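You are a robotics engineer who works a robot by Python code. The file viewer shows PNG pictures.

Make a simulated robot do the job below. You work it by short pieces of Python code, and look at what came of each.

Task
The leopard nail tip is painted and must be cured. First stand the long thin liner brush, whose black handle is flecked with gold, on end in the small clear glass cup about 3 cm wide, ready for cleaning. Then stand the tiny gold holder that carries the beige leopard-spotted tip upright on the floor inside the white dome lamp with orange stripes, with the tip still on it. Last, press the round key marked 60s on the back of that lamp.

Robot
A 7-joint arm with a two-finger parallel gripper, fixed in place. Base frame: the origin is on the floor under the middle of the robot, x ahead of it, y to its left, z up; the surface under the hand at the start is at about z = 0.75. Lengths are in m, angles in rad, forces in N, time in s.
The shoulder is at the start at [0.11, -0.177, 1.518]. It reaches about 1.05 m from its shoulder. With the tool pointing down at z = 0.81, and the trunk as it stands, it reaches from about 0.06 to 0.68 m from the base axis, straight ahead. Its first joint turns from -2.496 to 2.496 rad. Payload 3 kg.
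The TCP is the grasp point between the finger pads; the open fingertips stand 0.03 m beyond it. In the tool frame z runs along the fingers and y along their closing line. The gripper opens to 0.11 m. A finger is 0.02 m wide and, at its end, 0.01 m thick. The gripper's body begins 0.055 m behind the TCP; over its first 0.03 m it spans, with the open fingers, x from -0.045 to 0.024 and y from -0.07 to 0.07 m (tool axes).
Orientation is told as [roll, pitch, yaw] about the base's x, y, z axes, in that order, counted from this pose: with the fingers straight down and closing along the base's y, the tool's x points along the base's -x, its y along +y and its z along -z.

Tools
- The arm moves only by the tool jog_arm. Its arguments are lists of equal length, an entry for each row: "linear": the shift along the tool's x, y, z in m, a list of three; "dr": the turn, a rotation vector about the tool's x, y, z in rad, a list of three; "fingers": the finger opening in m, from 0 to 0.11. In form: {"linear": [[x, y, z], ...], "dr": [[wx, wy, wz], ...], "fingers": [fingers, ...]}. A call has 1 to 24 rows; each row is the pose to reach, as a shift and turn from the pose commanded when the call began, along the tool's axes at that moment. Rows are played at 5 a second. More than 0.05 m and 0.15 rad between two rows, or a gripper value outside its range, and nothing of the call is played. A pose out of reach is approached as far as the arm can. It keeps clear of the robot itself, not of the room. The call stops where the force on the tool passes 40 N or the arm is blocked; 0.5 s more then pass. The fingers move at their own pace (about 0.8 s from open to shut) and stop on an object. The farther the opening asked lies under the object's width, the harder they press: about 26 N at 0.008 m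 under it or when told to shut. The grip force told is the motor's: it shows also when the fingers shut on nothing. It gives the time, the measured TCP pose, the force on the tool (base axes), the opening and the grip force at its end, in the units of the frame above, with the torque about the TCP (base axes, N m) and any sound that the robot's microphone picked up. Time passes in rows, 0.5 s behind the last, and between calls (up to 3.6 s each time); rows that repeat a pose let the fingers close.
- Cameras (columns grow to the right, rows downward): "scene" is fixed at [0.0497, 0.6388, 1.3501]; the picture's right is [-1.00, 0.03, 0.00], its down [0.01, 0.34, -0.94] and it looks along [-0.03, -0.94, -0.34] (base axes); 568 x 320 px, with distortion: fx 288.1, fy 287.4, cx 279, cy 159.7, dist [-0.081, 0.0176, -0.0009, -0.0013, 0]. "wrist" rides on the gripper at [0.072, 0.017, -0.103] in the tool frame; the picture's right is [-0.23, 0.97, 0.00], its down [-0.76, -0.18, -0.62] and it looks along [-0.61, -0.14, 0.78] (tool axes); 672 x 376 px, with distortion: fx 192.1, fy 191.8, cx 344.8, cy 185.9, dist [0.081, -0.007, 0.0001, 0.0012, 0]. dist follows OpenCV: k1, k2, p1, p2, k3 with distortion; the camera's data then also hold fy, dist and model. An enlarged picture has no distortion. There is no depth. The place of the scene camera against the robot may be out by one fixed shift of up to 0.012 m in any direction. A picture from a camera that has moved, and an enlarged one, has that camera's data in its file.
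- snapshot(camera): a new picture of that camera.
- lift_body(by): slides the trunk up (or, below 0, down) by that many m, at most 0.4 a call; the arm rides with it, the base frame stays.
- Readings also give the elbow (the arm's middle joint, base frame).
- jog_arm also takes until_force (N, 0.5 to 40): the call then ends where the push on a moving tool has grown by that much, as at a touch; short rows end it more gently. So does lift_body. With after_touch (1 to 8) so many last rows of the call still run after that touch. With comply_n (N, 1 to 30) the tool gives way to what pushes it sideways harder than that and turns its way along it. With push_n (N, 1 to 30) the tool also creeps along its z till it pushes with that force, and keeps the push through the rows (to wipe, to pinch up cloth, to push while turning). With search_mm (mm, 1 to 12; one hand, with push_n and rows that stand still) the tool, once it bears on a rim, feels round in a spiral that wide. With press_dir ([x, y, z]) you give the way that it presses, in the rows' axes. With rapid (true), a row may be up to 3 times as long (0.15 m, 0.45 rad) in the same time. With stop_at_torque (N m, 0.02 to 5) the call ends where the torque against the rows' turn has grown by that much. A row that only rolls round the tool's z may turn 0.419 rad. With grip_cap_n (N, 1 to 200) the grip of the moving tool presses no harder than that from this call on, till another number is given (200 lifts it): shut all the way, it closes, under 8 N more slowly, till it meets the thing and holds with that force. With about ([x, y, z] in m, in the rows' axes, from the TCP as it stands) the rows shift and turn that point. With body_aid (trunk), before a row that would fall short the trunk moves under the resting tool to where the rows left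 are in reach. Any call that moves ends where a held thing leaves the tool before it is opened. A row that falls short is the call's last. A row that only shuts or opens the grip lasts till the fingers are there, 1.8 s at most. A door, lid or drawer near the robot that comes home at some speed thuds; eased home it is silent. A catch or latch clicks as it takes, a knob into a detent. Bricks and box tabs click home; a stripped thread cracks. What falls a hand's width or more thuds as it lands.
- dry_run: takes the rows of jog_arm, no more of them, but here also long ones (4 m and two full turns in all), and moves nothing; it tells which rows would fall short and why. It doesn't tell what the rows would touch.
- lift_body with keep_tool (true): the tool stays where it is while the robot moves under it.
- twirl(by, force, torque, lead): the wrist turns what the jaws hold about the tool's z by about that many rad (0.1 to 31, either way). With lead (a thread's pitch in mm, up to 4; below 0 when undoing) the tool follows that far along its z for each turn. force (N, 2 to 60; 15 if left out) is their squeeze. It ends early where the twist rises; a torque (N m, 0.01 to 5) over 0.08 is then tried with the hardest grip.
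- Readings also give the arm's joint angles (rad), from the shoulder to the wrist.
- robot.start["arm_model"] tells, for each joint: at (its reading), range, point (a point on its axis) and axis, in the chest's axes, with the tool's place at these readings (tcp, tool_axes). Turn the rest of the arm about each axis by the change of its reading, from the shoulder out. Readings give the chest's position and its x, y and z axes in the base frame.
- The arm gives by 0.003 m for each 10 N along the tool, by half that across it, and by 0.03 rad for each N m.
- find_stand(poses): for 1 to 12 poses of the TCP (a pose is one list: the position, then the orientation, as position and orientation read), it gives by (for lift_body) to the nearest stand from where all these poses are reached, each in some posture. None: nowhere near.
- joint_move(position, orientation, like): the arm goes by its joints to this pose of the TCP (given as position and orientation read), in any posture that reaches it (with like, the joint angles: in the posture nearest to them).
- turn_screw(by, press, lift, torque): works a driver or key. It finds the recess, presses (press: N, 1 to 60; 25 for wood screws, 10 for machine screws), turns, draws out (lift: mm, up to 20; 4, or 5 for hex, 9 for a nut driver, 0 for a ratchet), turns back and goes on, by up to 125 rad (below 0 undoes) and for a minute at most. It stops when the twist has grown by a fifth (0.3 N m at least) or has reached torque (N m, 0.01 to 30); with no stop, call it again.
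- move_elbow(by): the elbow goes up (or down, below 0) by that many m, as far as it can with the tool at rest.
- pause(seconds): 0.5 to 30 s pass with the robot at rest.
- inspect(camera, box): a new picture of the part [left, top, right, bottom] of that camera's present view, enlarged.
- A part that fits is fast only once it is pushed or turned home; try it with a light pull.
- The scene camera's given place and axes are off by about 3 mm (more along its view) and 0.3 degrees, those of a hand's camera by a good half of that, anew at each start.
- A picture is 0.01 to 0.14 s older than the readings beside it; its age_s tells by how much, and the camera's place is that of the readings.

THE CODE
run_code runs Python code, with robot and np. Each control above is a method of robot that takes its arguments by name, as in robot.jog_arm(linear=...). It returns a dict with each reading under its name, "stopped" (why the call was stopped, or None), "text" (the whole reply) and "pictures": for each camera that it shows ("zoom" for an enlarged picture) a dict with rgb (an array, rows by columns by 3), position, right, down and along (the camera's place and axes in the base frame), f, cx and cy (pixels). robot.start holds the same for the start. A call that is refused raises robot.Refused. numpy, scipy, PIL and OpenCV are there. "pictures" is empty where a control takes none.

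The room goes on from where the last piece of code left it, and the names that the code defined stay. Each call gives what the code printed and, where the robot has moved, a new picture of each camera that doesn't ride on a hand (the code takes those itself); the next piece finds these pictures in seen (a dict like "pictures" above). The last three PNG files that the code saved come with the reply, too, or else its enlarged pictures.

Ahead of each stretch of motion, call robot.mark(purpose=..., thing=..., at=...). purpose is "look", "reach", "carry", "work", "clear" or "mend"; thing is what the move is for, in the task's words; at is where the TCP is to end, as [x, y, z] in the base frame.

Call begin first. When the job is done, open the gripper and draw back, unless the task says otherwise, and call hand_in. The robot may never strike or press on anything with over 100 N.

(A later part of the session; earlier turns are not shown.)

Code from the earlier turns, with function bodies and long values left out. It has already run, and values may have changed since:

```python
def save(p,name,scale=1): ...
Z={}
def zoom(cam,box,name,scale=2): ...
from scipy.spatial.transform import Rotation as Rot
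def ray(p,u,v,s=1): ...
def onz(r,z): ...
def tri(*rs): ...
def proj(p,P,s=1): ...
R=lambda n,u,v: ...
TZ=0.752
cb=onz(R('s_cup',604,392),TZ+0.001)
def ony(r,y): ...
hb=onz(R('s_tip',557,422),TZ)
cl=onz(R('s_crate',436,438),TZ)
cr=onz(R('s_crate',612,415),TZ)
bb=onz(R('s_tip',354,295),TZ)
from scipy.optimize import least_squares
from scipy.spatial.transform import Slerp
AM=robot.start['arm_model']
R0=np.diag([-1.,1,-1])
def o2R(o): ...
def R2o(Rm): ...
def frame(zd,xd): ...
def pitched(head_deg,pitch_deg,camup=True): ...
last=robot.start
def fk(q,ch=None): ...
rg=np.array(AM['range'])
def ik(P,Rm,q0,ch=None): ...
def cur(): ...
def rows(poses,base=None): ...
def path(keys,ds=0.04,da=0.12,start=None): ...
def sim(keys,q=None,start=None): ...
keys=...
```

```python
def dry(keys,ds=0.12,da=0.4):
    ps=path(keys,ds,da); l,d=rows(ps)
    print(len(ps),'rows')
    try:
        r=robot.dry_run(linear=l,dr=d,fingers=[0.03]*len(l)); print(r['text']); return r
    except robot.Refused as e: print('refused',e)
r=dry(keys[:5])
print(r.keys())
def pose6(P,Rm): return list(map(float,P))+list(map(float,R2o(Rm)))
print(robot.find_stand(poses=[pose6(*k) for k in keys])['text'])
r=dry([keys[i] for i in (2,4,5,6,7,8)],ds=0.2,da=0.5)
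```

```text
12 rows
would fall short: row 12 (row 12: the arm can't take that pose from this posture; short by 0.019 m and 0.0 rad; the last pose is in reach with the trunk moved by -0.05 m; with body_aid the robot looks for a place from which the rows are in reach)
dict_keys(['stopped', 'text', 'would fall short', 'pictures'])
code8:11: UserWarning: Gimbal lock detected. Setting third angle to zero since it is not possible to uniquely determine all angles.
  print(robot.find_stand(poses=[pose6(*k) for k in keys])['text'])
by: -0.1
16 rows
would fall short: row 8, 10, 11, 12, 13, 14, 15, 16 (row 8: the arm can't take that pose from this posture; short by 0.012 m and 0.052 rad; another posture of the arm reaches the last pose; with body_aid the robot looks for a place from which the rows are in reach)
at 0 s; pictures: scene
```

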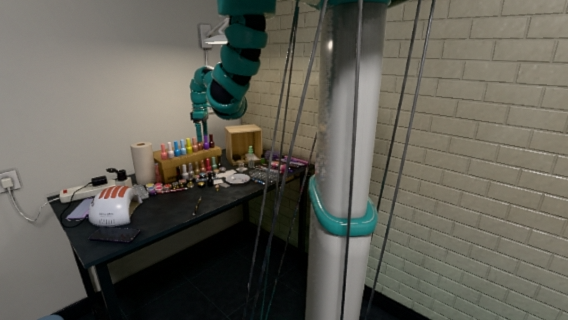

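```python
import warnings; warnings.filterwarnings('ignore')
ch0=np.array(robot.start['chest position'])
PT=np.array(AM['point']);AX=np.array(AM['axis']);AT=np.array(AM['at']);AN=np.linalg.norm(AX,axis=1);AU=AX/AN[:,None]
KK=[np.array([[0,-a[2],a[1]],[a[2],0,-a[0]],[-a[1],a[0],0]]) for a in AU];K2=[k@k for k in KK]
C0=np.array(robot.start['chest axes']).T;TA=np.array(AM['tool_axes']).T;TC=np.array(AM['tcp'])
def fkj(q,dz=0):
    Rm=C0.copy();t=ch0+np.array([0,0,dz]);pts=np.zeros((7,3));ax=np.zeros((7,3))
    for i in range(7):
        pts[i]=Rm@PT[i]+t;ax[i]=Rm@AX[i]
        th=AN[i]*(q[i]-AT[i]);Ri=np.eye(3)+np.sin(th)*KK[i]+(1-np.cos(th))*K2[i]
        t=Rm@(PT[i]-Ri@PT[i])+t;Rm=Rm@Ri
    p=Rm@TC+t
    J=np.vstack([np.cross(ax,p-pts).T,ax.T])
    return p,Rm@TA,pts,J
mid=rg.mean(1);half=(rg[:,1]-rg[:,0])/2
def ik2(P,Rm,q,dz=0,it=60,null=0.05):
    q=np.clip(np.array(q,float),rg[:,0],rg[:,1])
    W=np.diag(1/AN)
    for k in range(it):
        p,r,pts,J=fkj(q,dz)
        e=np.r_[(P-p)*3,Rot.from_matrix(Rm@r.T).as_rotvec()]
        if np.linalg.norm(e)<1e-4 and k>5: break
        Jw=J.copy();Jw[:3]*=3;Jw=Jw@W
        free=np.ones(7,bool)
        for _ in range(3):
            Jf=Jw*free
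            Ji=Jf.T@np.linalg.inv(Jf@Jf.T+1e-3*np.eye(6))
            u=(q-mid)/half
            g=-null*u**3*free*(k<it//2 and k<10)
            dq=W@(Ji@e+(np.eye(7)-Ji@Jf)@g)
            bad=((q>=rg[:,1]-1e-6)&(dq>0))|((q<=rg[:,0]+1e-6)&(dq<0))
            if not (bad&free).any():break
            free&=~bad
        s=np.abs(dq*AN).max()
        if s>0.4:dq*=0.4/s
        q=np.clip(q+dq,rg[:,0],rg[:,1])
    p,r,pts,J=fkj(q,dz)
    return q,np.linalg.norm(P-p)+0.2*np.linalg.norm(Rot.from_matrix(Rm@r.T).as_rotvec())
rng=np.random.default_rng(0)
def sols(P,Rm,dz,n=25):
    out=[]
    for i in range(n):
        q,e=ik2(np.array(P),Rm,rng.uniform(rg[:,0],rg[:,1]),dz)
        if e<0.002: out.append(q)
    return out
KP=dict(grasp=((0.364,-0.46,0.783),pitched(-90,90)),place=((0.226,-0.85,0.87),pitched(-110,0)),holder=((0.304,-0.58,0.775),pitched(-90,27)),lamp=((0.65,-0.39,0.78),pitched(7,27)))
for dz in (-0.1,-0.2):
  for n,k in KP.items():
    s=sols(*k,dz)
    s.sort(key=lambda q:np.abs((q-mid)/half).max())
    print(dz,n,len(s))
    for q in s[:6]: print('   ',np.round(q,2),'m %.2f'%np.abs((q-mid)/half).max(),'el',np.round(fkj(q,dz)[2][3],2))
```

```text
-0.1 grasp 16
    [ 1.06  0.39 -0.27 -0.18 -0.39 -0.18 -1.78] m 0.75 el [ 0.36 -0.46  1.19]
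    [ 1.37 -0.03 -0.43  0.3   2.22  0.41  0.5 ] m 0.78 el [ 0.26 -0.27  0.94]
    [ 0.11 -0.1   0.5   0.35 -2.09  0.39  1.32] m 0.80 el [ 0.16 -0.41  0.95]
    [ 1.98  0.11 -0.48 -0.11  1.65  0.3   1.48] m 0.80 el [ 0.15 -0.44  1.01]
    [ 2.05  0.06 -0.5  -0.08  1.57  0.33  1.35] m 0.83 el [ 0.16 -0.41  0.99]
    [ 1.26 -0.01 -0.36  0.31  2.39  0.44  0.53] m 0.83 el [ 0.26 -0.28  0.92]
-0.1 place 0
-0.1 holder 21
    [-0.86 -0.03  0.37 -0.11 -0.33 -0.09 -0.62] m 0.60 el [ 0.33 -0.2   0.92]
    [ 1.26 -0.06 -0.13  0.37  1.87  0.12  1.13] m 0.65 el [ 0.15 -0.25  0.86]
    [ 1.64 -0.13 -0.35  0.37  1.36  0.    1.06] m 0.67 el [ 0.21 -0.22  0.9 ]
    [-0.88 -0.04  0.5  -0.12  0.6  -0.08 -1.65] m 0.80 el [ 0.36 -0.22  0.96]
    [ 0.79 -0.05  0.17  0.36  2.34  0.24  1.43] m 0.82 el [ 0.1  -0.33  0.87]
    [ 0.85 -0.03 -0.34  0.49 -1.27 -0.27 -2.5 ] m 0.83 el [ 0.27 -0.2   0.91]
-0.1 lamp 22
    [ 1.06  0.16 -0.19  0.1   1.14 -0.22  1.19] m 0.43 el [ 0.29 -0.41  0.98]
    [-0.32 -0.01  0.35  0.26 -1.08  0.05 -1.35] m 0.56 el [ 0.3  -0.3   0.92]
    [ 1.07  0.1  -0.26  0.27  0.58 -0.31  1.73] m 0.58 el [ 0.29 -0.35  0.94]
    [ 1.06  0.09 -0.26  0.27  0.58 -0.31  1.73] m 0.58 el [ 0.29 -0.34  0.94]
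    [ 1.03  0.09 -0.25  0.28  0.59 -0.32  1.77] m 0.59 el [ 0.29 -0.34  0.94]
    [ 0.08  0.06  0.11  0.25 -1.71  0.1  -1.33] m 0.60 el [ 0.31 -0.28  0.9 ]
-0.2 grasp 13
    [ 1.25  0.02 -0.48  0.38  2.18  0.53  0.37] m 0.78 el [ 0.3  -0.29  0.87]
    [ 1.43  0.47 -0.51 -0.17 -0.18 -0.28 -1.86] m 0.82 el [ 0.3  -0.44  1.18]
    [-1.11 -0.22  0.53 -0.16 -0.77  0.54  0.3 ] m 0.84 el [ 0.31 -0.29  0.86]
    [ 0.34  0.02  0.41  0.43 -2.32  0.57  1.32] m 0.84 el [ 0.2  -0.42  0.85]
    [-1.08 -0.21  0.54 -0.16 -0.8   0.54  0.28] m 0.85 el [ 0.31 -0.29  0.86]
    [ 0.26 -0.03  0.55  0.43 -2.06  0.51  1.43] m 0.87 el [ 0.17 -0.43  0.88]
-0.2 place 15
    [ 0.54  0.16  0.29  0.21 -1.15 -0.33 -1.38] m 0.49 el [ 0.26 -0.45  0.89]
    [ 0.55  0.16  0.29  0.21 -1.16 -0.33 -1.38] m 0.49 el [ 0.26 -0.45  0.89]
    [ 0.78  0.18  0.12  0.24 -1.41 -0.33 -1.49] m 0.50 el [ 0.26 -0.45  0.88]
    [ 0.84  0.18  0.08  0.24 -1.49 -0.33 -1.48] m 0.52 el [ 0.26 -0.45  0.88]
    [1.16 0.2  0.14 0.21 1.65 0.19 1.74] m 0.58 el [ 0.15 -0.51  0.9 ]
    [1.27 0.21 0.05 0.21 1.51 0.19 1.75] m 0.58 el [ 0.15 -0.51  0.9 ]
-0.2 holder 16
    [ 1.21 -0.06 -0.23  0.44  2.15  0.17  0.61] m 0.75 el [ 0.2  -0.24  0.78]
    [ 1.97  0.21 -0.49 -0.14  0.59  0.38  2.25] m 0.80 el [ 0.14 -0.48  0.98]
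    [-0.94 -0.03  0.44 -0.21 -0.6   0.03 -0.38] m 0.81 el [ 0.35 -0.2   0.84]
    [ 1.05 -0.03 -0.07  0.44  2.33  0.25  0.78] m 0.81 el [ 0.16 -0.28  0.76]
    [ 1.02 -0.03 -0.04  0.44  2.36  0.26  0.81] m 0.83 el [ 0.15 -0.29  0.76]
    [-1.66 -0.21  0.13 -0.22 -0.69  0.17  0.55] m 0.84 el [ 0.21 -0.23  0.78]
-0.2 lamp 18
    [-0.35  0.28  0.39 -0.1  -0.78  0.28 -2.25] m 0.75 el [ 0.48 -0.25  1.01]
    [ 1.12  0.03 -0.53  0.42 -0.   -0.47  1.8 ] m 0.84 el [ 0.32 -0.26  0.89]
    [ 0.13  0.37  0.12 -0.15 -0.74  0.24 -2.66] m 0.89 el [ 0.48 -0.32  1.06]
    [-0.4  -0.12  0.58  0.32 -1.2   0.   -0.67] m 0.92 el [ 0.27 -0.37  0.88]
    [ 1.16  0.3  -0.5  -0.06 -0.97  0.02 -2.83] m 0.94 el [ 0.36 -0.39  1.05]
    [-2.32 -0.38 -0.01 -0.19 -2.24 -0.41  2.18] m 0.94 el [ 0.28 -0.32  0.87]
at 0 s; pictures: none, as the robot has not moved
```

```python
def up(k,dz): return (np.array(k[0])+[0,0,dz],k[1])
G=((0.3655,-0.478,0.783),pitched(-88.6,100))
for dz in (0.1,0.15):
  for hd in (-95,):
    PL=((0.219,-0.849,0.874),pitched(hd,10))
    ks=[((0.3655,-0.49,0.86),G[1]),G,((0.3655,-0.49,0.87),G[1]),((0.27,-0.68,0.96),pitched(hd,45)),(np.array([0.225,-0.78,0.9+dz]),PL[1]),up(PL,dz+0.03),up(PL,dz),(np.array([0.225,-0.78,0.874+dz]),PL[1]),up(((0.304,-0.55,0.85),pitched(-90,27)),dz),up(((0.304,-0.58,0.775),pitched(-90,27)),dz)]
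    print(dz,hd); r=dry(ks,0.15,0.45)
```

```text
0.1 -95
17 rows
every row is in reach
0.15 -95
17 rows
every row is in reach
at 0 s; pictures: scene
```

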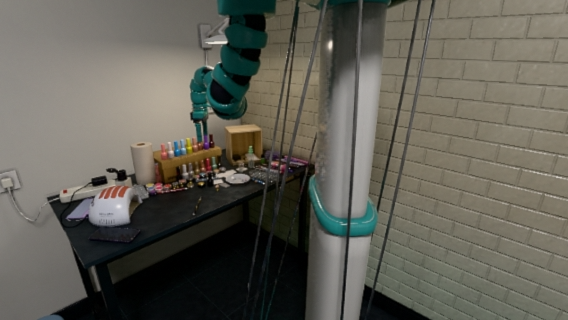

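```python
from scipy.interpolate import PchipInterpolator, CubicSpline
def smooth(keys,ds=0.035,da=0.11,nmin=2,start=None):
    ks=[cur() if start is None else start]+[(np.array(p,float),r) for p,r in keys]
    w=[0]
    for a,b in zip(ks,ks[1:]):
        w.append(w[-1]+max(np.linalg.norm(b[0]-a[0])/ds,Rot.from_matrix(a[1].T@b[1]).magnitude()/da,1e-3))
    w=np.array(w);n=int(max(nmin,np.ceil(w[-1]*1.12)))
    fp=PchipInterpolator(w,np.array([k[0] for k in ks])) if len(ks)>2 else (lambda s:ks[0][0]+(ks[1][0]-ks[0][0])*s/w[-1])
    sl=Slerp(w,Rot.from_matrix([k[1] for k in ks]))
    out=[]
    for i in range(1,n+1):
        u=i/n; u=0.6*u+0.4*(3*u*u-2*u**3); s=min(u*w[-1],w[-1])
        out.append((np.array(fp(s)),sl(s).as_matrix()))
    return out
def show(r):
    P,Rm=np.array(r['position']),o2R(r['orientation'])
    print('t',r['time_s'],'P',P,'z',Rm[:,2],'y',Rm[:,1],'F',r['contact_force'],'gap',r['finger_gap'],r['gripper_force'],'stop',r['stopped'])
    print('   q',r['joint angles'],'el',r['elbow'],'trunk',r['trunk travel left (down, up)'])
def play(ps,fing,full=False,**kw):
    global last
    l,d=rows(ps)
    f=[float(fing)]*len(l) if np.isscalar(fing) else [float(x) for x in fing]
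    r=robot.jog_arm(linear=l,dr=d,fingers=f,**kw); last=r
    if full: print(r['text'])
    show(r); return r
def wsnap(name):
    p=robot.snapshot(camera='wrist')['pictures']['wrist'];Z[name]=p;save(p,name+'.png',2);return p
def zat(cam,P,name,w=112,ref=None):
    p=robot.snapshot(camera=cam)['pictures'][cam];H,W=p['rgb'].shape[:2]
    u,v=proj(p,P);h=w*H/W
    l=int(np.clip(u-w/2,0,W-w));t=int(np.clip(v-h/2,0,H-h))
    return zoom(cam,[l,t,int(l+w),int(t+h)],name)
PG=np.array([0.3655,-0.490,0.85])
ps=smooth([((0.367,-0.54,0.96),pitched(-110,96)),(PG,G[1])]) if False else None
R_mid=Slerp([0,1],Rot.from_matrix([cur()[1],G[1]]))(0.62).as_matrix()
ps=smooth([((0.367,-0.535,0.955),R_mid),(PG,G[1])],da=0.12)
print(len(ps))
l,d=rows(ps);print(robot.dry_run(linear=l,dr=d,fingers=[0.03]*len(l))['text'])
robot.mark(purpose='reach',thing='liner brush',at=[0.3655,-0.478,0.783])
play(ps,np.linspace(0.105,0.03,len(ps)),full=True)
wsnap('w1')
```

```text
15
every row is in reach
time_s: 4.1
position: [0.365, -0.4893, 0.8499]
orientation: [-0.001, -0.172, 1.593]
contact_force: [0.1, 0.9, 0.2]
moment: [0.02, 0.02, -0.02]
finger_gap: 0.0299
gripper_force: 0.1
joint angles: [0.506, 0.052, 0.517, 0.403, 1.192, -0.607, -2.035]
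elbow: [0.1667, -0.4373, 1.1061]
joints allow a turn about the tool's z of: [5.061, -0.873]
trunk travel left (down, up): [-0.825, 0.065]
chest position: [0.0004, -0.0044, 1.433]
chest axes: [[1.0, 0.0, -0.0007], [0.0, 1.0, 0.0025], [0.0007, -0.0025, 1.0]]
t 4.1 P [ 0.365  -0.4893  0.8499] z [-0.0028  0.1711 -0.9852] y [-0.9998 -0.022  -0.001 ] F [0.1, 0.9, 0.2] gap 0.0299 0.1 stop None
   q [0.506, 0.052, 0.517, 0.403, 1.192, -0.607, -2.035] el [0.1667, -0.4373, 1.1061] trunk [-0.825, 0.065]
at 4 s; pictures: scene, w1.png
```

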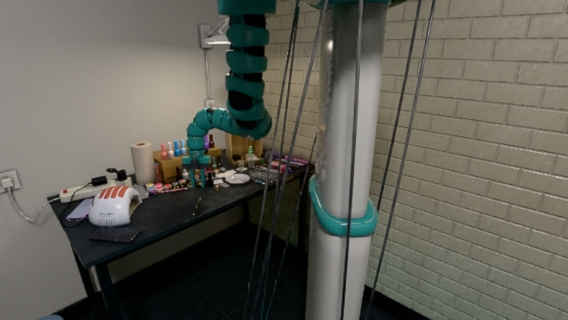

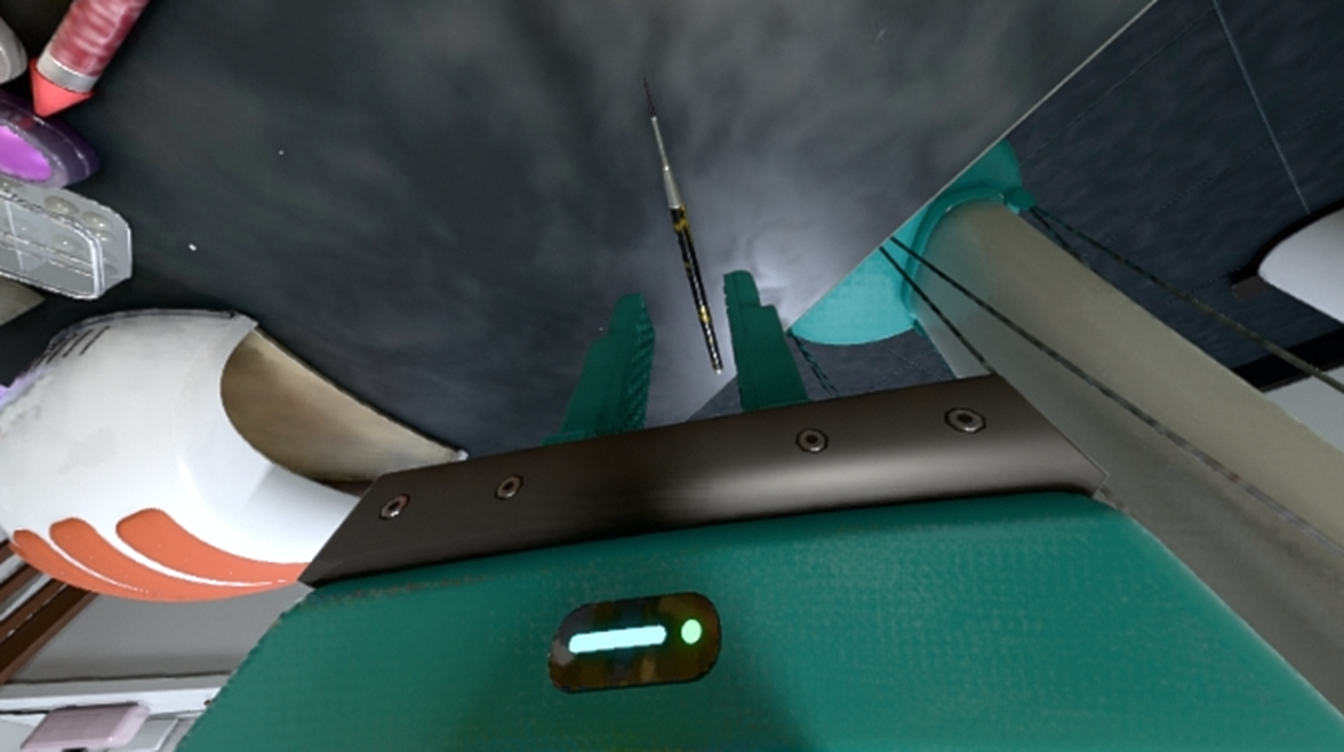

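```python
zoom('wrist',[275,28,435,118],'w1_a')
zoom('wrist',[290,120,420,193],'w1_b')
zoom('wrist',[80,145,250,290],'w1_lamp')
```

```text
w1_a (378, 672, 3) 825.5 294.8 655.6
w1_b (378, 672, 3) 1000.4 284.7 340.5
w1_lamp (378, 672, 3) 515.7 780.1 107.7
at 4 s; pictures: w1_a.png, w1_b.png, w1_lamp.png
```

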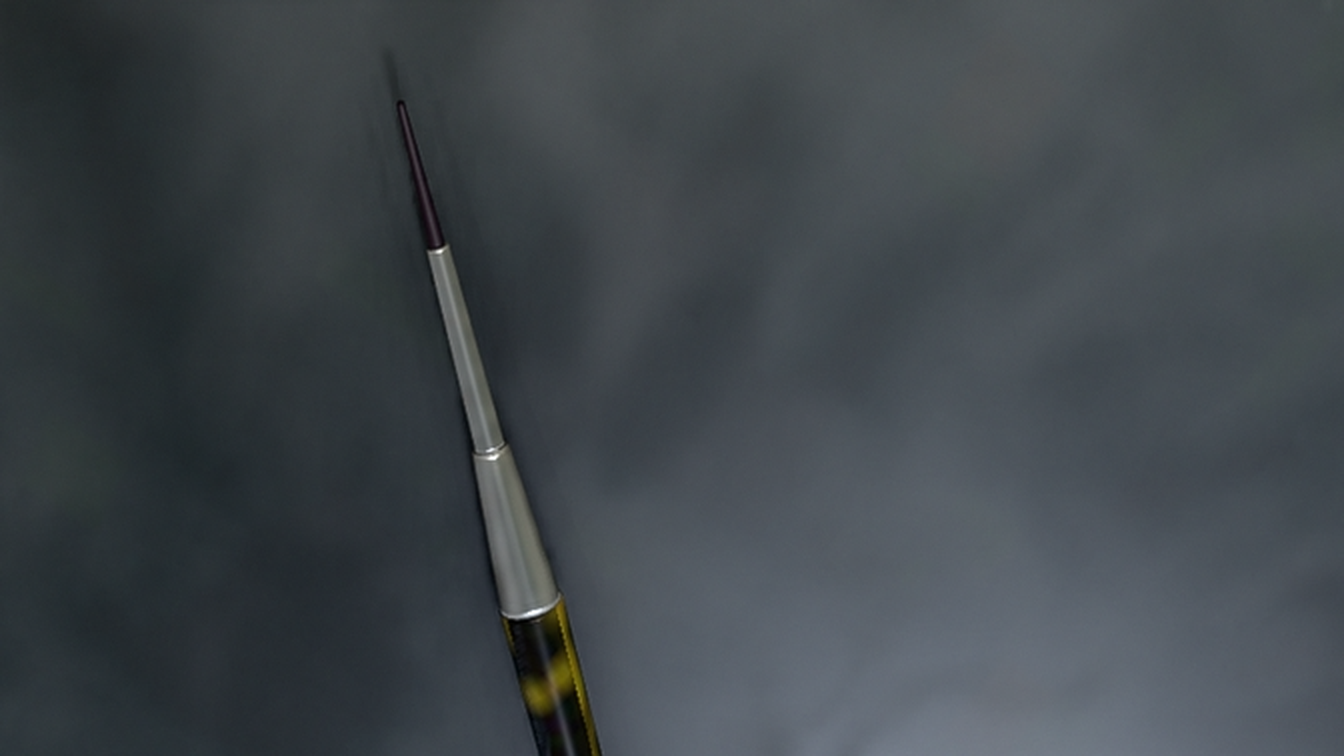

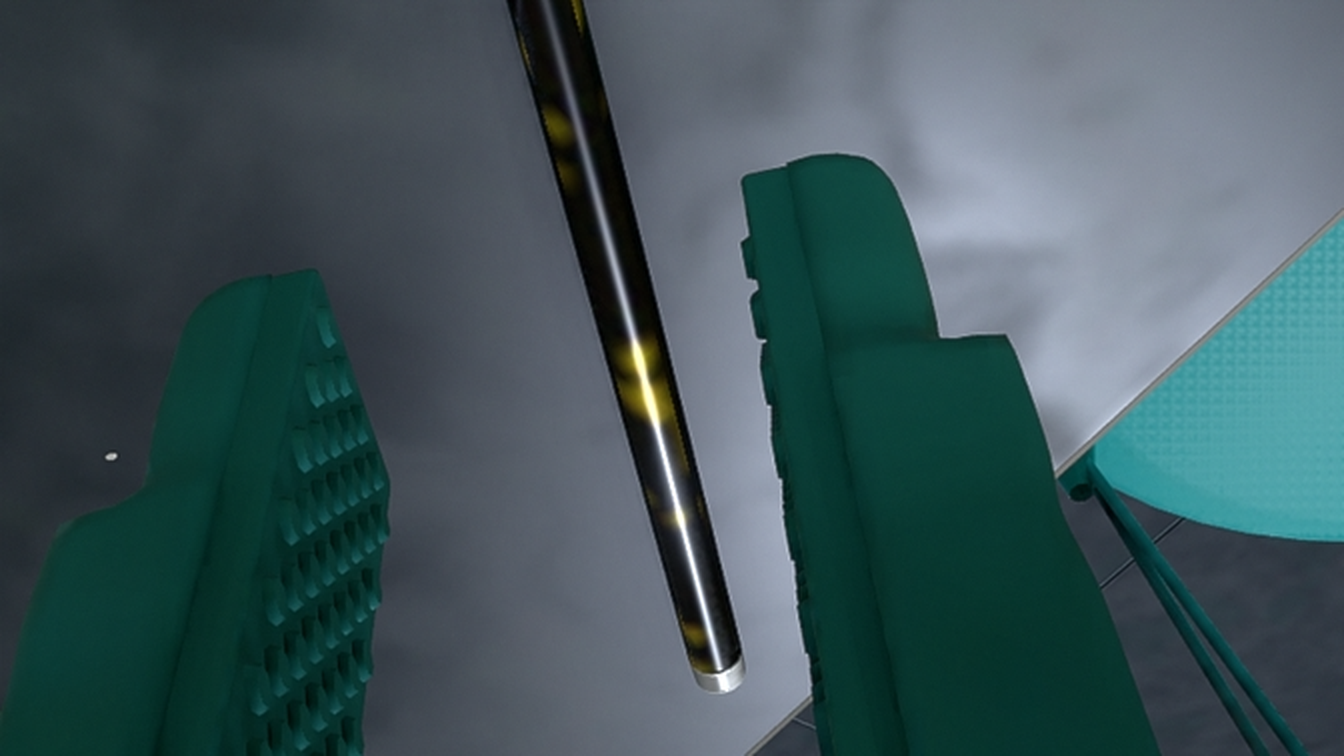

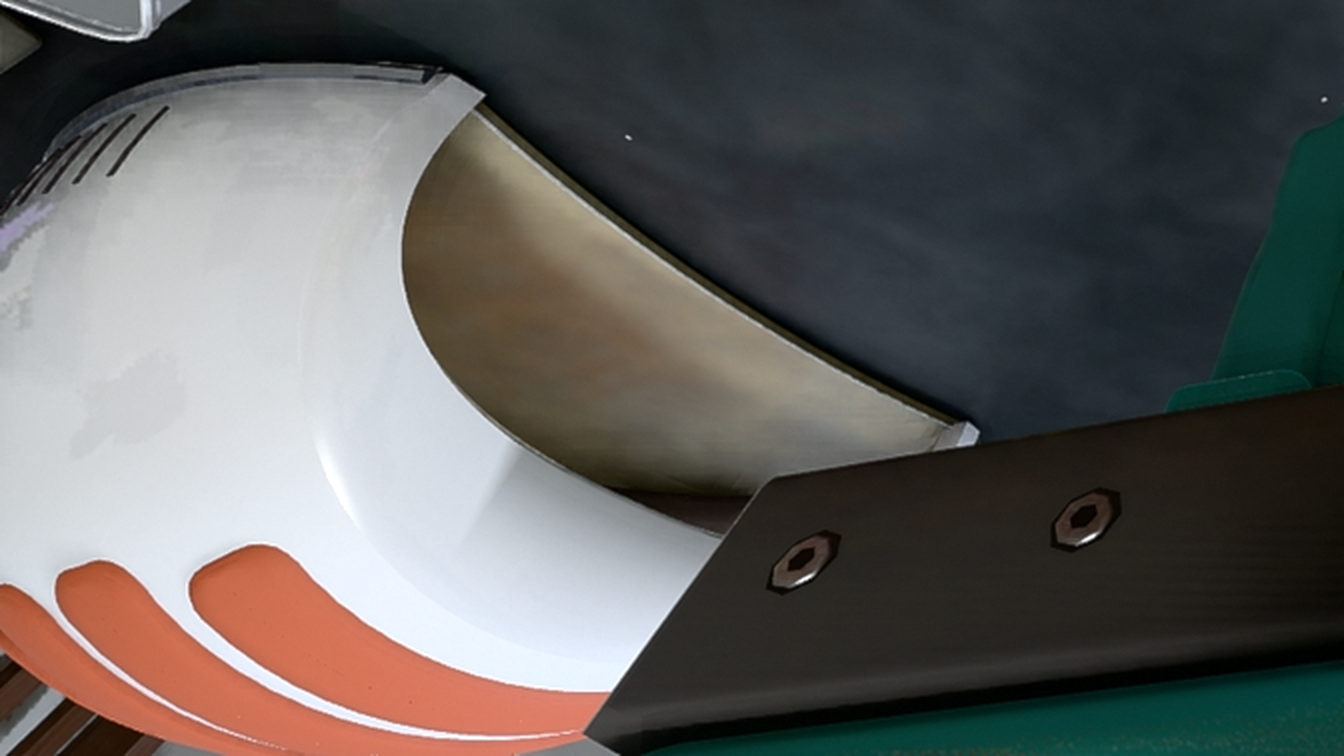

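```python
print('tip',tri(R('w_br',106,482),R('w1_a',400,101)),tri(R('s_br',450,294),R('w1_a',400,101)))
print('bristle root',tri(R('w_br',174,463),R('w1_a',438,248)))
print('ferr step',tri(R('w_br',282,433),R('w1_a',491,450)))
print('ferr',tri(R('w_br',381,403),R('w1_a',531,603)))
print('butt',tri(R('w_br',1138,188),R('w1_b',720,676)),tri(R('s_end',533,347),R('w1_b',720,676)))
for z in (0.7545,0.756):
  print(z,[onz(R(*a),z) for a in [('w1_a',400,101),('w1_a',531,603),('w1_b',720,676),('w1_a',501,612),('w1_a',563,596),('w1_b',694,678),('w1_b',745,665)]])
P,Rm=cur()
def totool(r): return Rm.T@(r[0]-P),Rm.T@r[1]
for uv in [(316,269),(743,177),(390,490)]:
    o,d=totool(R('w1_b',*uv)); print(uv,o,o+d*(0.03-o[2])/d[2],o+d*(0.01-o[0])/d[0])
print('specks',tri(R('w1_lamp',628,137),R('s_open',735,359)), )
print('lamp far corner',tri(R('w1_lamp',485,96),R('s_open',708,311)),'floor far',tri(R('w1_lamp',475,110),R('s_open',682,312)))
print('lamp near corner',tri(R('w1_lamp',972,424),R('w_lamp',697,213)),'floor near',tri(R('w1_lamp',950,428),R('w_lamp',694,235)))
```

```text
tip (array([ 0.3705, -0.5406,  0.7412]), [0.0004312571405125047, 0.00043125714051246895]) (array([ 0.3675, -0.5442,  0.7559]), [0.0018430555455065235, 0.001843055545506516])
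bristle root (array([ 0.3706, -0.5268,  0.7381]), [0.0002950362161187312, 0.0002950362161186694])
ferr step (array([ 0.3705, -0.5054,  0.7361]), [0.00015419700311392303, 0.00015419700311386153])
ferr (array([ 0.3699, -0.4868,  0.736 ]), [0.00039888982777746347, 0.0003988898277774338])
butt (array([ 0.3644, -0.3704,  0.7541]), [0.0011421601344880571, 0.001142160134488185]) (array([ 0.3631, -0.3727,  0.756 ]), [0.002334822357404408, 0.0023348223574043273])
0.7545 [array([ 0.3695, -0.5435,  0.7545]), array([ 0.3683, -0.4948,  0.7545]), array([ 0.3655, -0.3701,  0.7545]), array([ 0.3719, -0.4945,  0.7545]), array([ 0.3645, -0.4948,  0.7545]), array([ 0.3691, -0.3706,  0.7545]), array([ 0.3617, -0.3715,  0.7545])]
0.756 [array([ 0.3693, -0.5438,  0.756 ]), array([ 0.3682, -0.4955,  0.756 ]), array([ 0.3654, -0.3718,  0.756 ]), array([ 0.3717, -0.4952,  0.756 ]), array([ 0.3644, -0.4955,  0.756 ]), array([ 0.3689, -0.3722,  0.756 ]), array([ 0.3616, -0.3732,  0.756 ])]
(316, 269) [ 0.073   0.0159 -0.1057] [ 0.0104 -0.0181  0.03  ] [ 0.01   -0.0183  0.0309]
(743, 177) [ 0.073   0.0159 -0.1057] [0.0105 0.0141 0.03  ] [0.01   0.0141 0.031 ]
(390, 490) [ 0.073   0.0159 -0.1057] [-0.0096 -0.0182  0.03  ] [ 0.01   -0.0101 -0.0022]
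specks (array([ 0.5987, -0.4546,  0.7525]), [0.0008018404643184972, 0.0008018404643186858])
lamp far corner (array([ 0.6136, -0.4748,  0.756 ]), [0.0008338535750826016, 0.0008338535750828172]) floor far (array([ 0.6189, -0.4722,  0.7569]), [0.0004903795028017943, 0.0004903795028017327])
lamp near corner (array([ 0.5906, -0.3294,  0.7617]), [0.000380374538486697, 0.00038037453848675237]) floor near (array([ 0.5988, -0.3281,  0.7614]), [0.000210756742690232, 0.00021075674269030014])
at 4 s; pictures: none, as the robot has not moved
```

```python
RG=pitched(-88.7,100)
robot.mark(purpose='reach',thing='liner brush',at=[0.3657,-0.475,0.784])
play(smooth([((0.3657,-0.476,0.80),RG),((0.3657,-0.475,0.788),RG)],ds=0.02),0.022)
P,Rm=cur()
ps=[(np.array([0.3657,-0.475,P[2]-0.0006*k]),RG) for k in range(1,15)]
play(ps,0.022,until_force=2.0,full=True)
wsnap('w2')
```

```text
t 5.3 P [ 0.3653 -0.4749  0.7898] z [-0.0031  0.1761 -0.9844] y [-0.9997 -0.023  -0.001 ] F [0.1, 0.1, 0.4] gap 0.0221 0.2 stop None
   q [0.387, 0.031, 0.473, 0.356, 1.091, -0.557, -2.093] el [0.1749, -0.4186, 1.0716] trunk [-0.825, 0.065]
time_s: 8.7
position: [0.3657, -0.4737, 0.7815]
orientation: [0.001, -0.175, 1.595]
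contact_force: [0.5, -0.1, 0.0]
moment: [-0.01, 0.05, 0.01]
finger_gap: 0.0221
gripper_force: 0.1
joint angles: [0.372, 0.031, 0.468, 0.349, 1.077, -0.55, -2.103]
elbow: [0.1797, -0.414, 1.0647]
joints allow a turn about the tool's z of: [5.76, -0.873]
trunk travel left (down, up): [-0.825, 0.065]
chest position: [0.0005, -0.0043, 1.433]
chest axes: [[1.0, 0.0, -0.0007], [0.0, 1.0, 0.0024], [0.0007, -0.0024, 1.0]]
stopped in row 14: the force on the tool changed by as much as was asked; the commanded pose now lies on the row's line, as far along as the tool got
t 8.7 P [ 0.3657 -0.4737  0.7815] z [-0.0052  0.174  -0.9847] y [-0.9997 -0.0244  0.001 ] F [0.5, -0.1, 0.0] gap 0.0221 0.1 stop stopped in row 14: the force on the tool changed by as much as was asked; the commanded pose now lies on the row's line, as far along as the tool got
   q [0.372, 0.031, 0.468, 0.349, 1.077, -0.55, -2.103] el [0.1797, -0.414, 1.0647] trunk [-0.825, 0.065]
at 9 s; pictures: scene, w2.png
```

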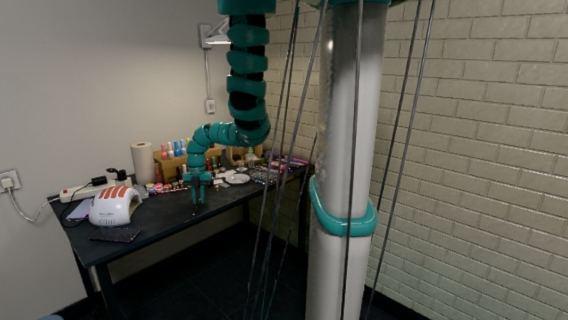

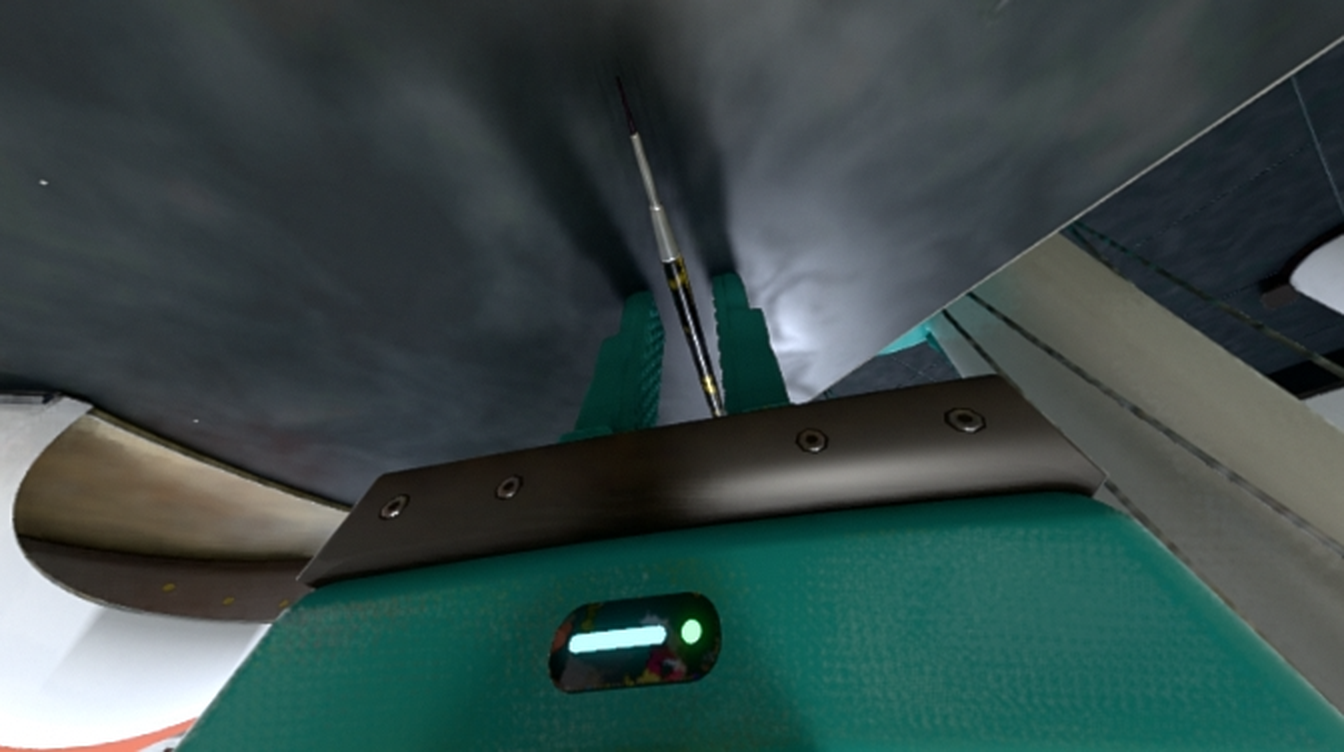

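```python
zoom('wrist',[255,28,415,118],'w2_a')
zoom('wrist',[0,180,180,320],'w2_lamp')
P,Rm=cur()
robot.mark(purpose='reach',thing='liner brush',at=[0.3657,-0.4737,0.782])
play([(P+[0,0,0.0003],Rm)]*7,0.0,grip_cap_n=14)
zoom('wrist',[255,28,415,118],'w3_a')
zoom('wrist',[270,115,430,205],'w3_b')
Pg,Rg=cur()
```

```text
w2_a (378, 672, 3) 824.7 376.6 655.5
w2_lamp (378, 672, 3) 556.1 926.8 16.2
t 11.5 P [ 0.3658 -0.4752  0.78  ] z [-0.0061  0.177  -0.9842] y [-0.9997 -0.0236  0.002 ] F [0.5, -0.9, 2.6] gap 0.0064 21.2 stop None
   q [0.37, 0.033, 0.468, 0.346, 1.077, -0.552, -2.107] el [0.1777, -0.4178, 1.0674] trunk [-0.825, 0.065]
w3_a (378, 672, 3) 824.7 376.6 655.5
w3_b (378, 672, 3) 811.1 315.3 296.7
at 12 s; pictures: scene, w2_lamp.png, w3_a.png, w3_b.png
```

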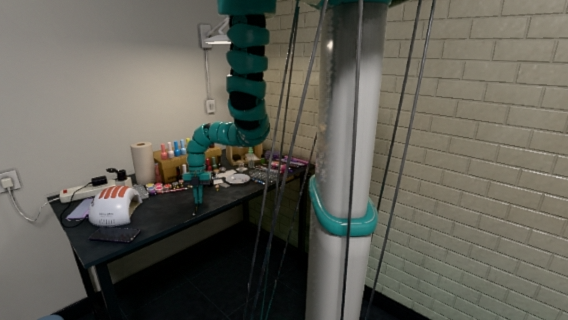

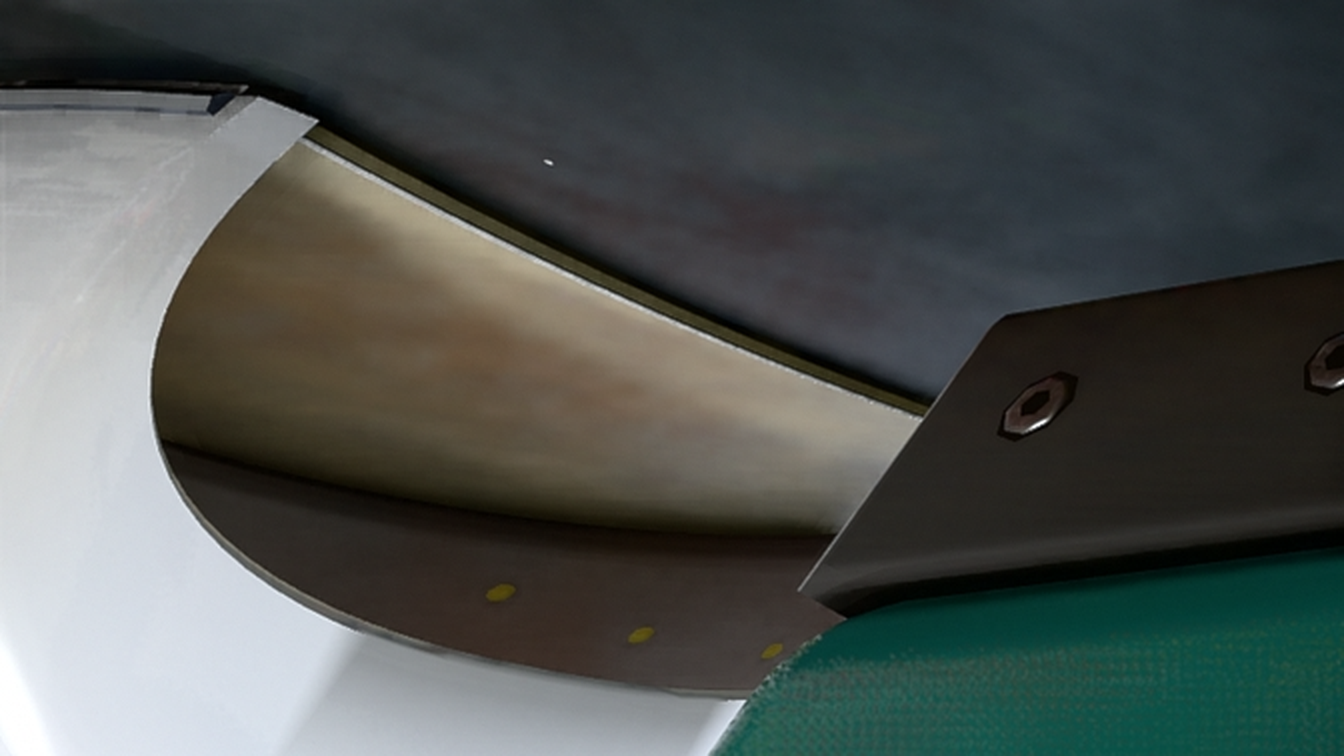

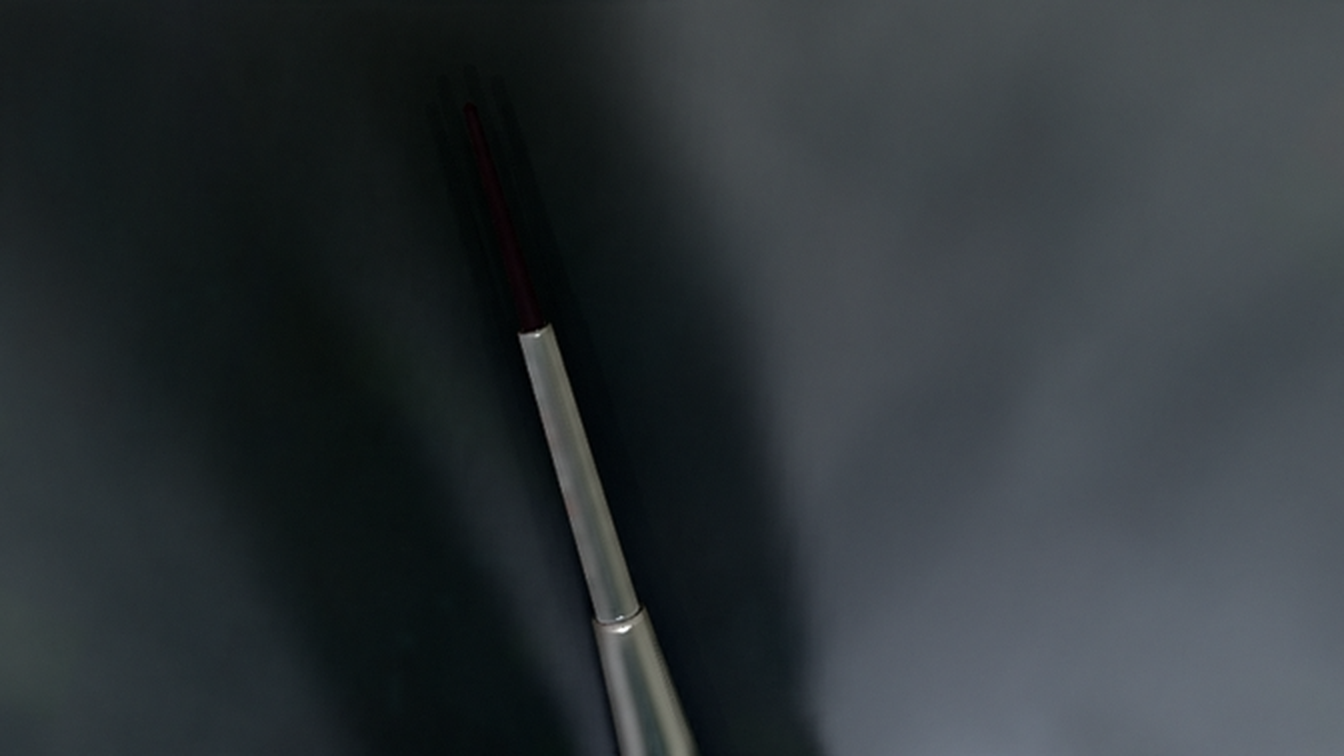

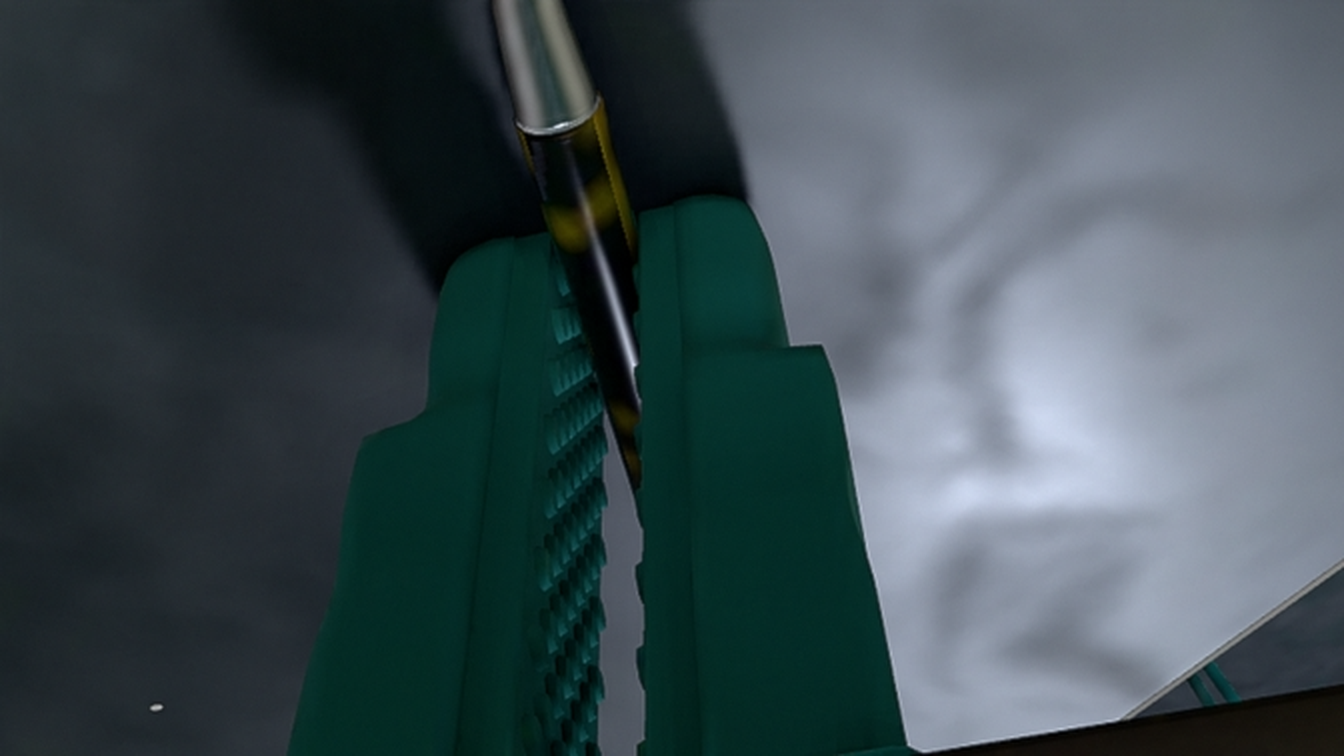

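```python
# brush in the tool frame
Rgr=pitched(-88.66,100.1); Pgr=np.array([0.3657,-0.4746,0.7810])
butt_t=Rgr.T@(np.array([0.3633,-0.3725,0.7537])-Pgr); tip_t=Rgr.T@(np.array([0.3673,-0.5445,0.7537])-Pgr)
butt_t[1]=0;tip_t[1]=0
print(butt_t,tip_t,np.linalg.norm(butt_t-tip_t))
MID=((0.238,-0.785,1.03),pitched(-95,50))
ks=[((0.3657,-0.478,0.83),Rg),((0.345,-0.54,0.93),pitched(-90,88)),MID]
PL=((0.219,-0.849,0.874),pitched(-95,10))
dry(ks+[up(PL,0.14),up(PL,0.1),(np.array([0.225,-0.77,0.974]),PL[1]),up(((0.304,-0.53,0.83),pitched(-90,27)),0.1),up(((0.304,-0.58,0.775),pitched(-90,27)),0.1),up(((0.31,-0.56,0.81),pitched(-85,27)),0.1),up(((0.46,-0.44,0.81),pitched(-30,27)),0.1),up(((0.55,-0.41,0.79),pitched(7,27)),0.1),up(((0.65,-0.39,0.78),pitched(7,27)),0.1)],0.2,0.5)
ps=smooth(ks,ds=0.028,da=0.08);print(len(ps))
```

```text
[-0.0958  0.      0.0448] [0.0736 0.     0.0146] 0.17204650375469577
17 rows
would fall short: row 16, 17 (row 16: joint 3 at its end (1 is at the shoulder); short by 0.028 m and 0.209 rad; another posture of the arm reaches the last pose; with body_aid the robot looks for a place from which the rows are in reach)
19
at 12 s; pictures: scene
```

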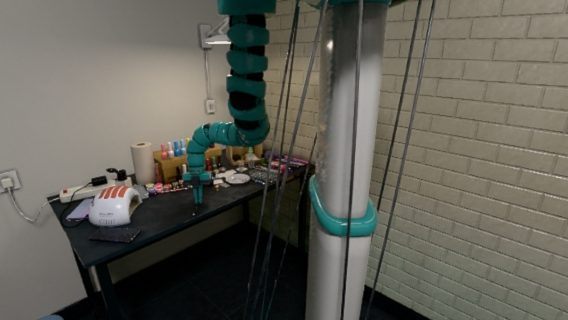

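```python
robot.mark(purpose='carry',thing='liner brush',at=[0.219,-0.849,0.874])
play(ps,0.0)
last=robot.lift_body(by=-0.1);show(last)
wsnap('w4')
zoom('wrist',[255,28,415,118],'w4_a')
zat('wrist',(0.2164,-0.8754,0.772),'w4_cup',w=90)
```

```text
t 15.9 P [ 0.2375 -0.7842  1.0335] z [-0.0579 -0.6416 -0.7648] y [-0.9963  0.0863  0.0031] F [0.8, -0.3, -0.7] gap 0.0064 21.3 stop None
   q [0.927, 0.124, 0.496, 0.452, 0.531, -0.534, -2.34] el [0.1101, -0.4737, 1.1514] trunk [-0.825, 0.065]
t 17.7 P [ 0.2365 -0.7838  0.9344] z [-0.058  -0.6431 -0.7635] y [-0.9963  0.0863  0.0031] F [0.2, 0.1, -0.1] gap 0.0064 21.1 stop None
   q [0.93, 0.124, 0.494, 0.454, 0.527, -0.536, -2.344] el [0.1082, -0.4722, 1.0525] trunk [-0.725, 0.165]
w4_a (378, 672, 3) 824.7 376.6 655.5
w4_cup (378, 672, 3) 1448.4 238.5 678.8
at 18 s; pictures: scene, w4.png, w4_a.png, w4_cup.png
```

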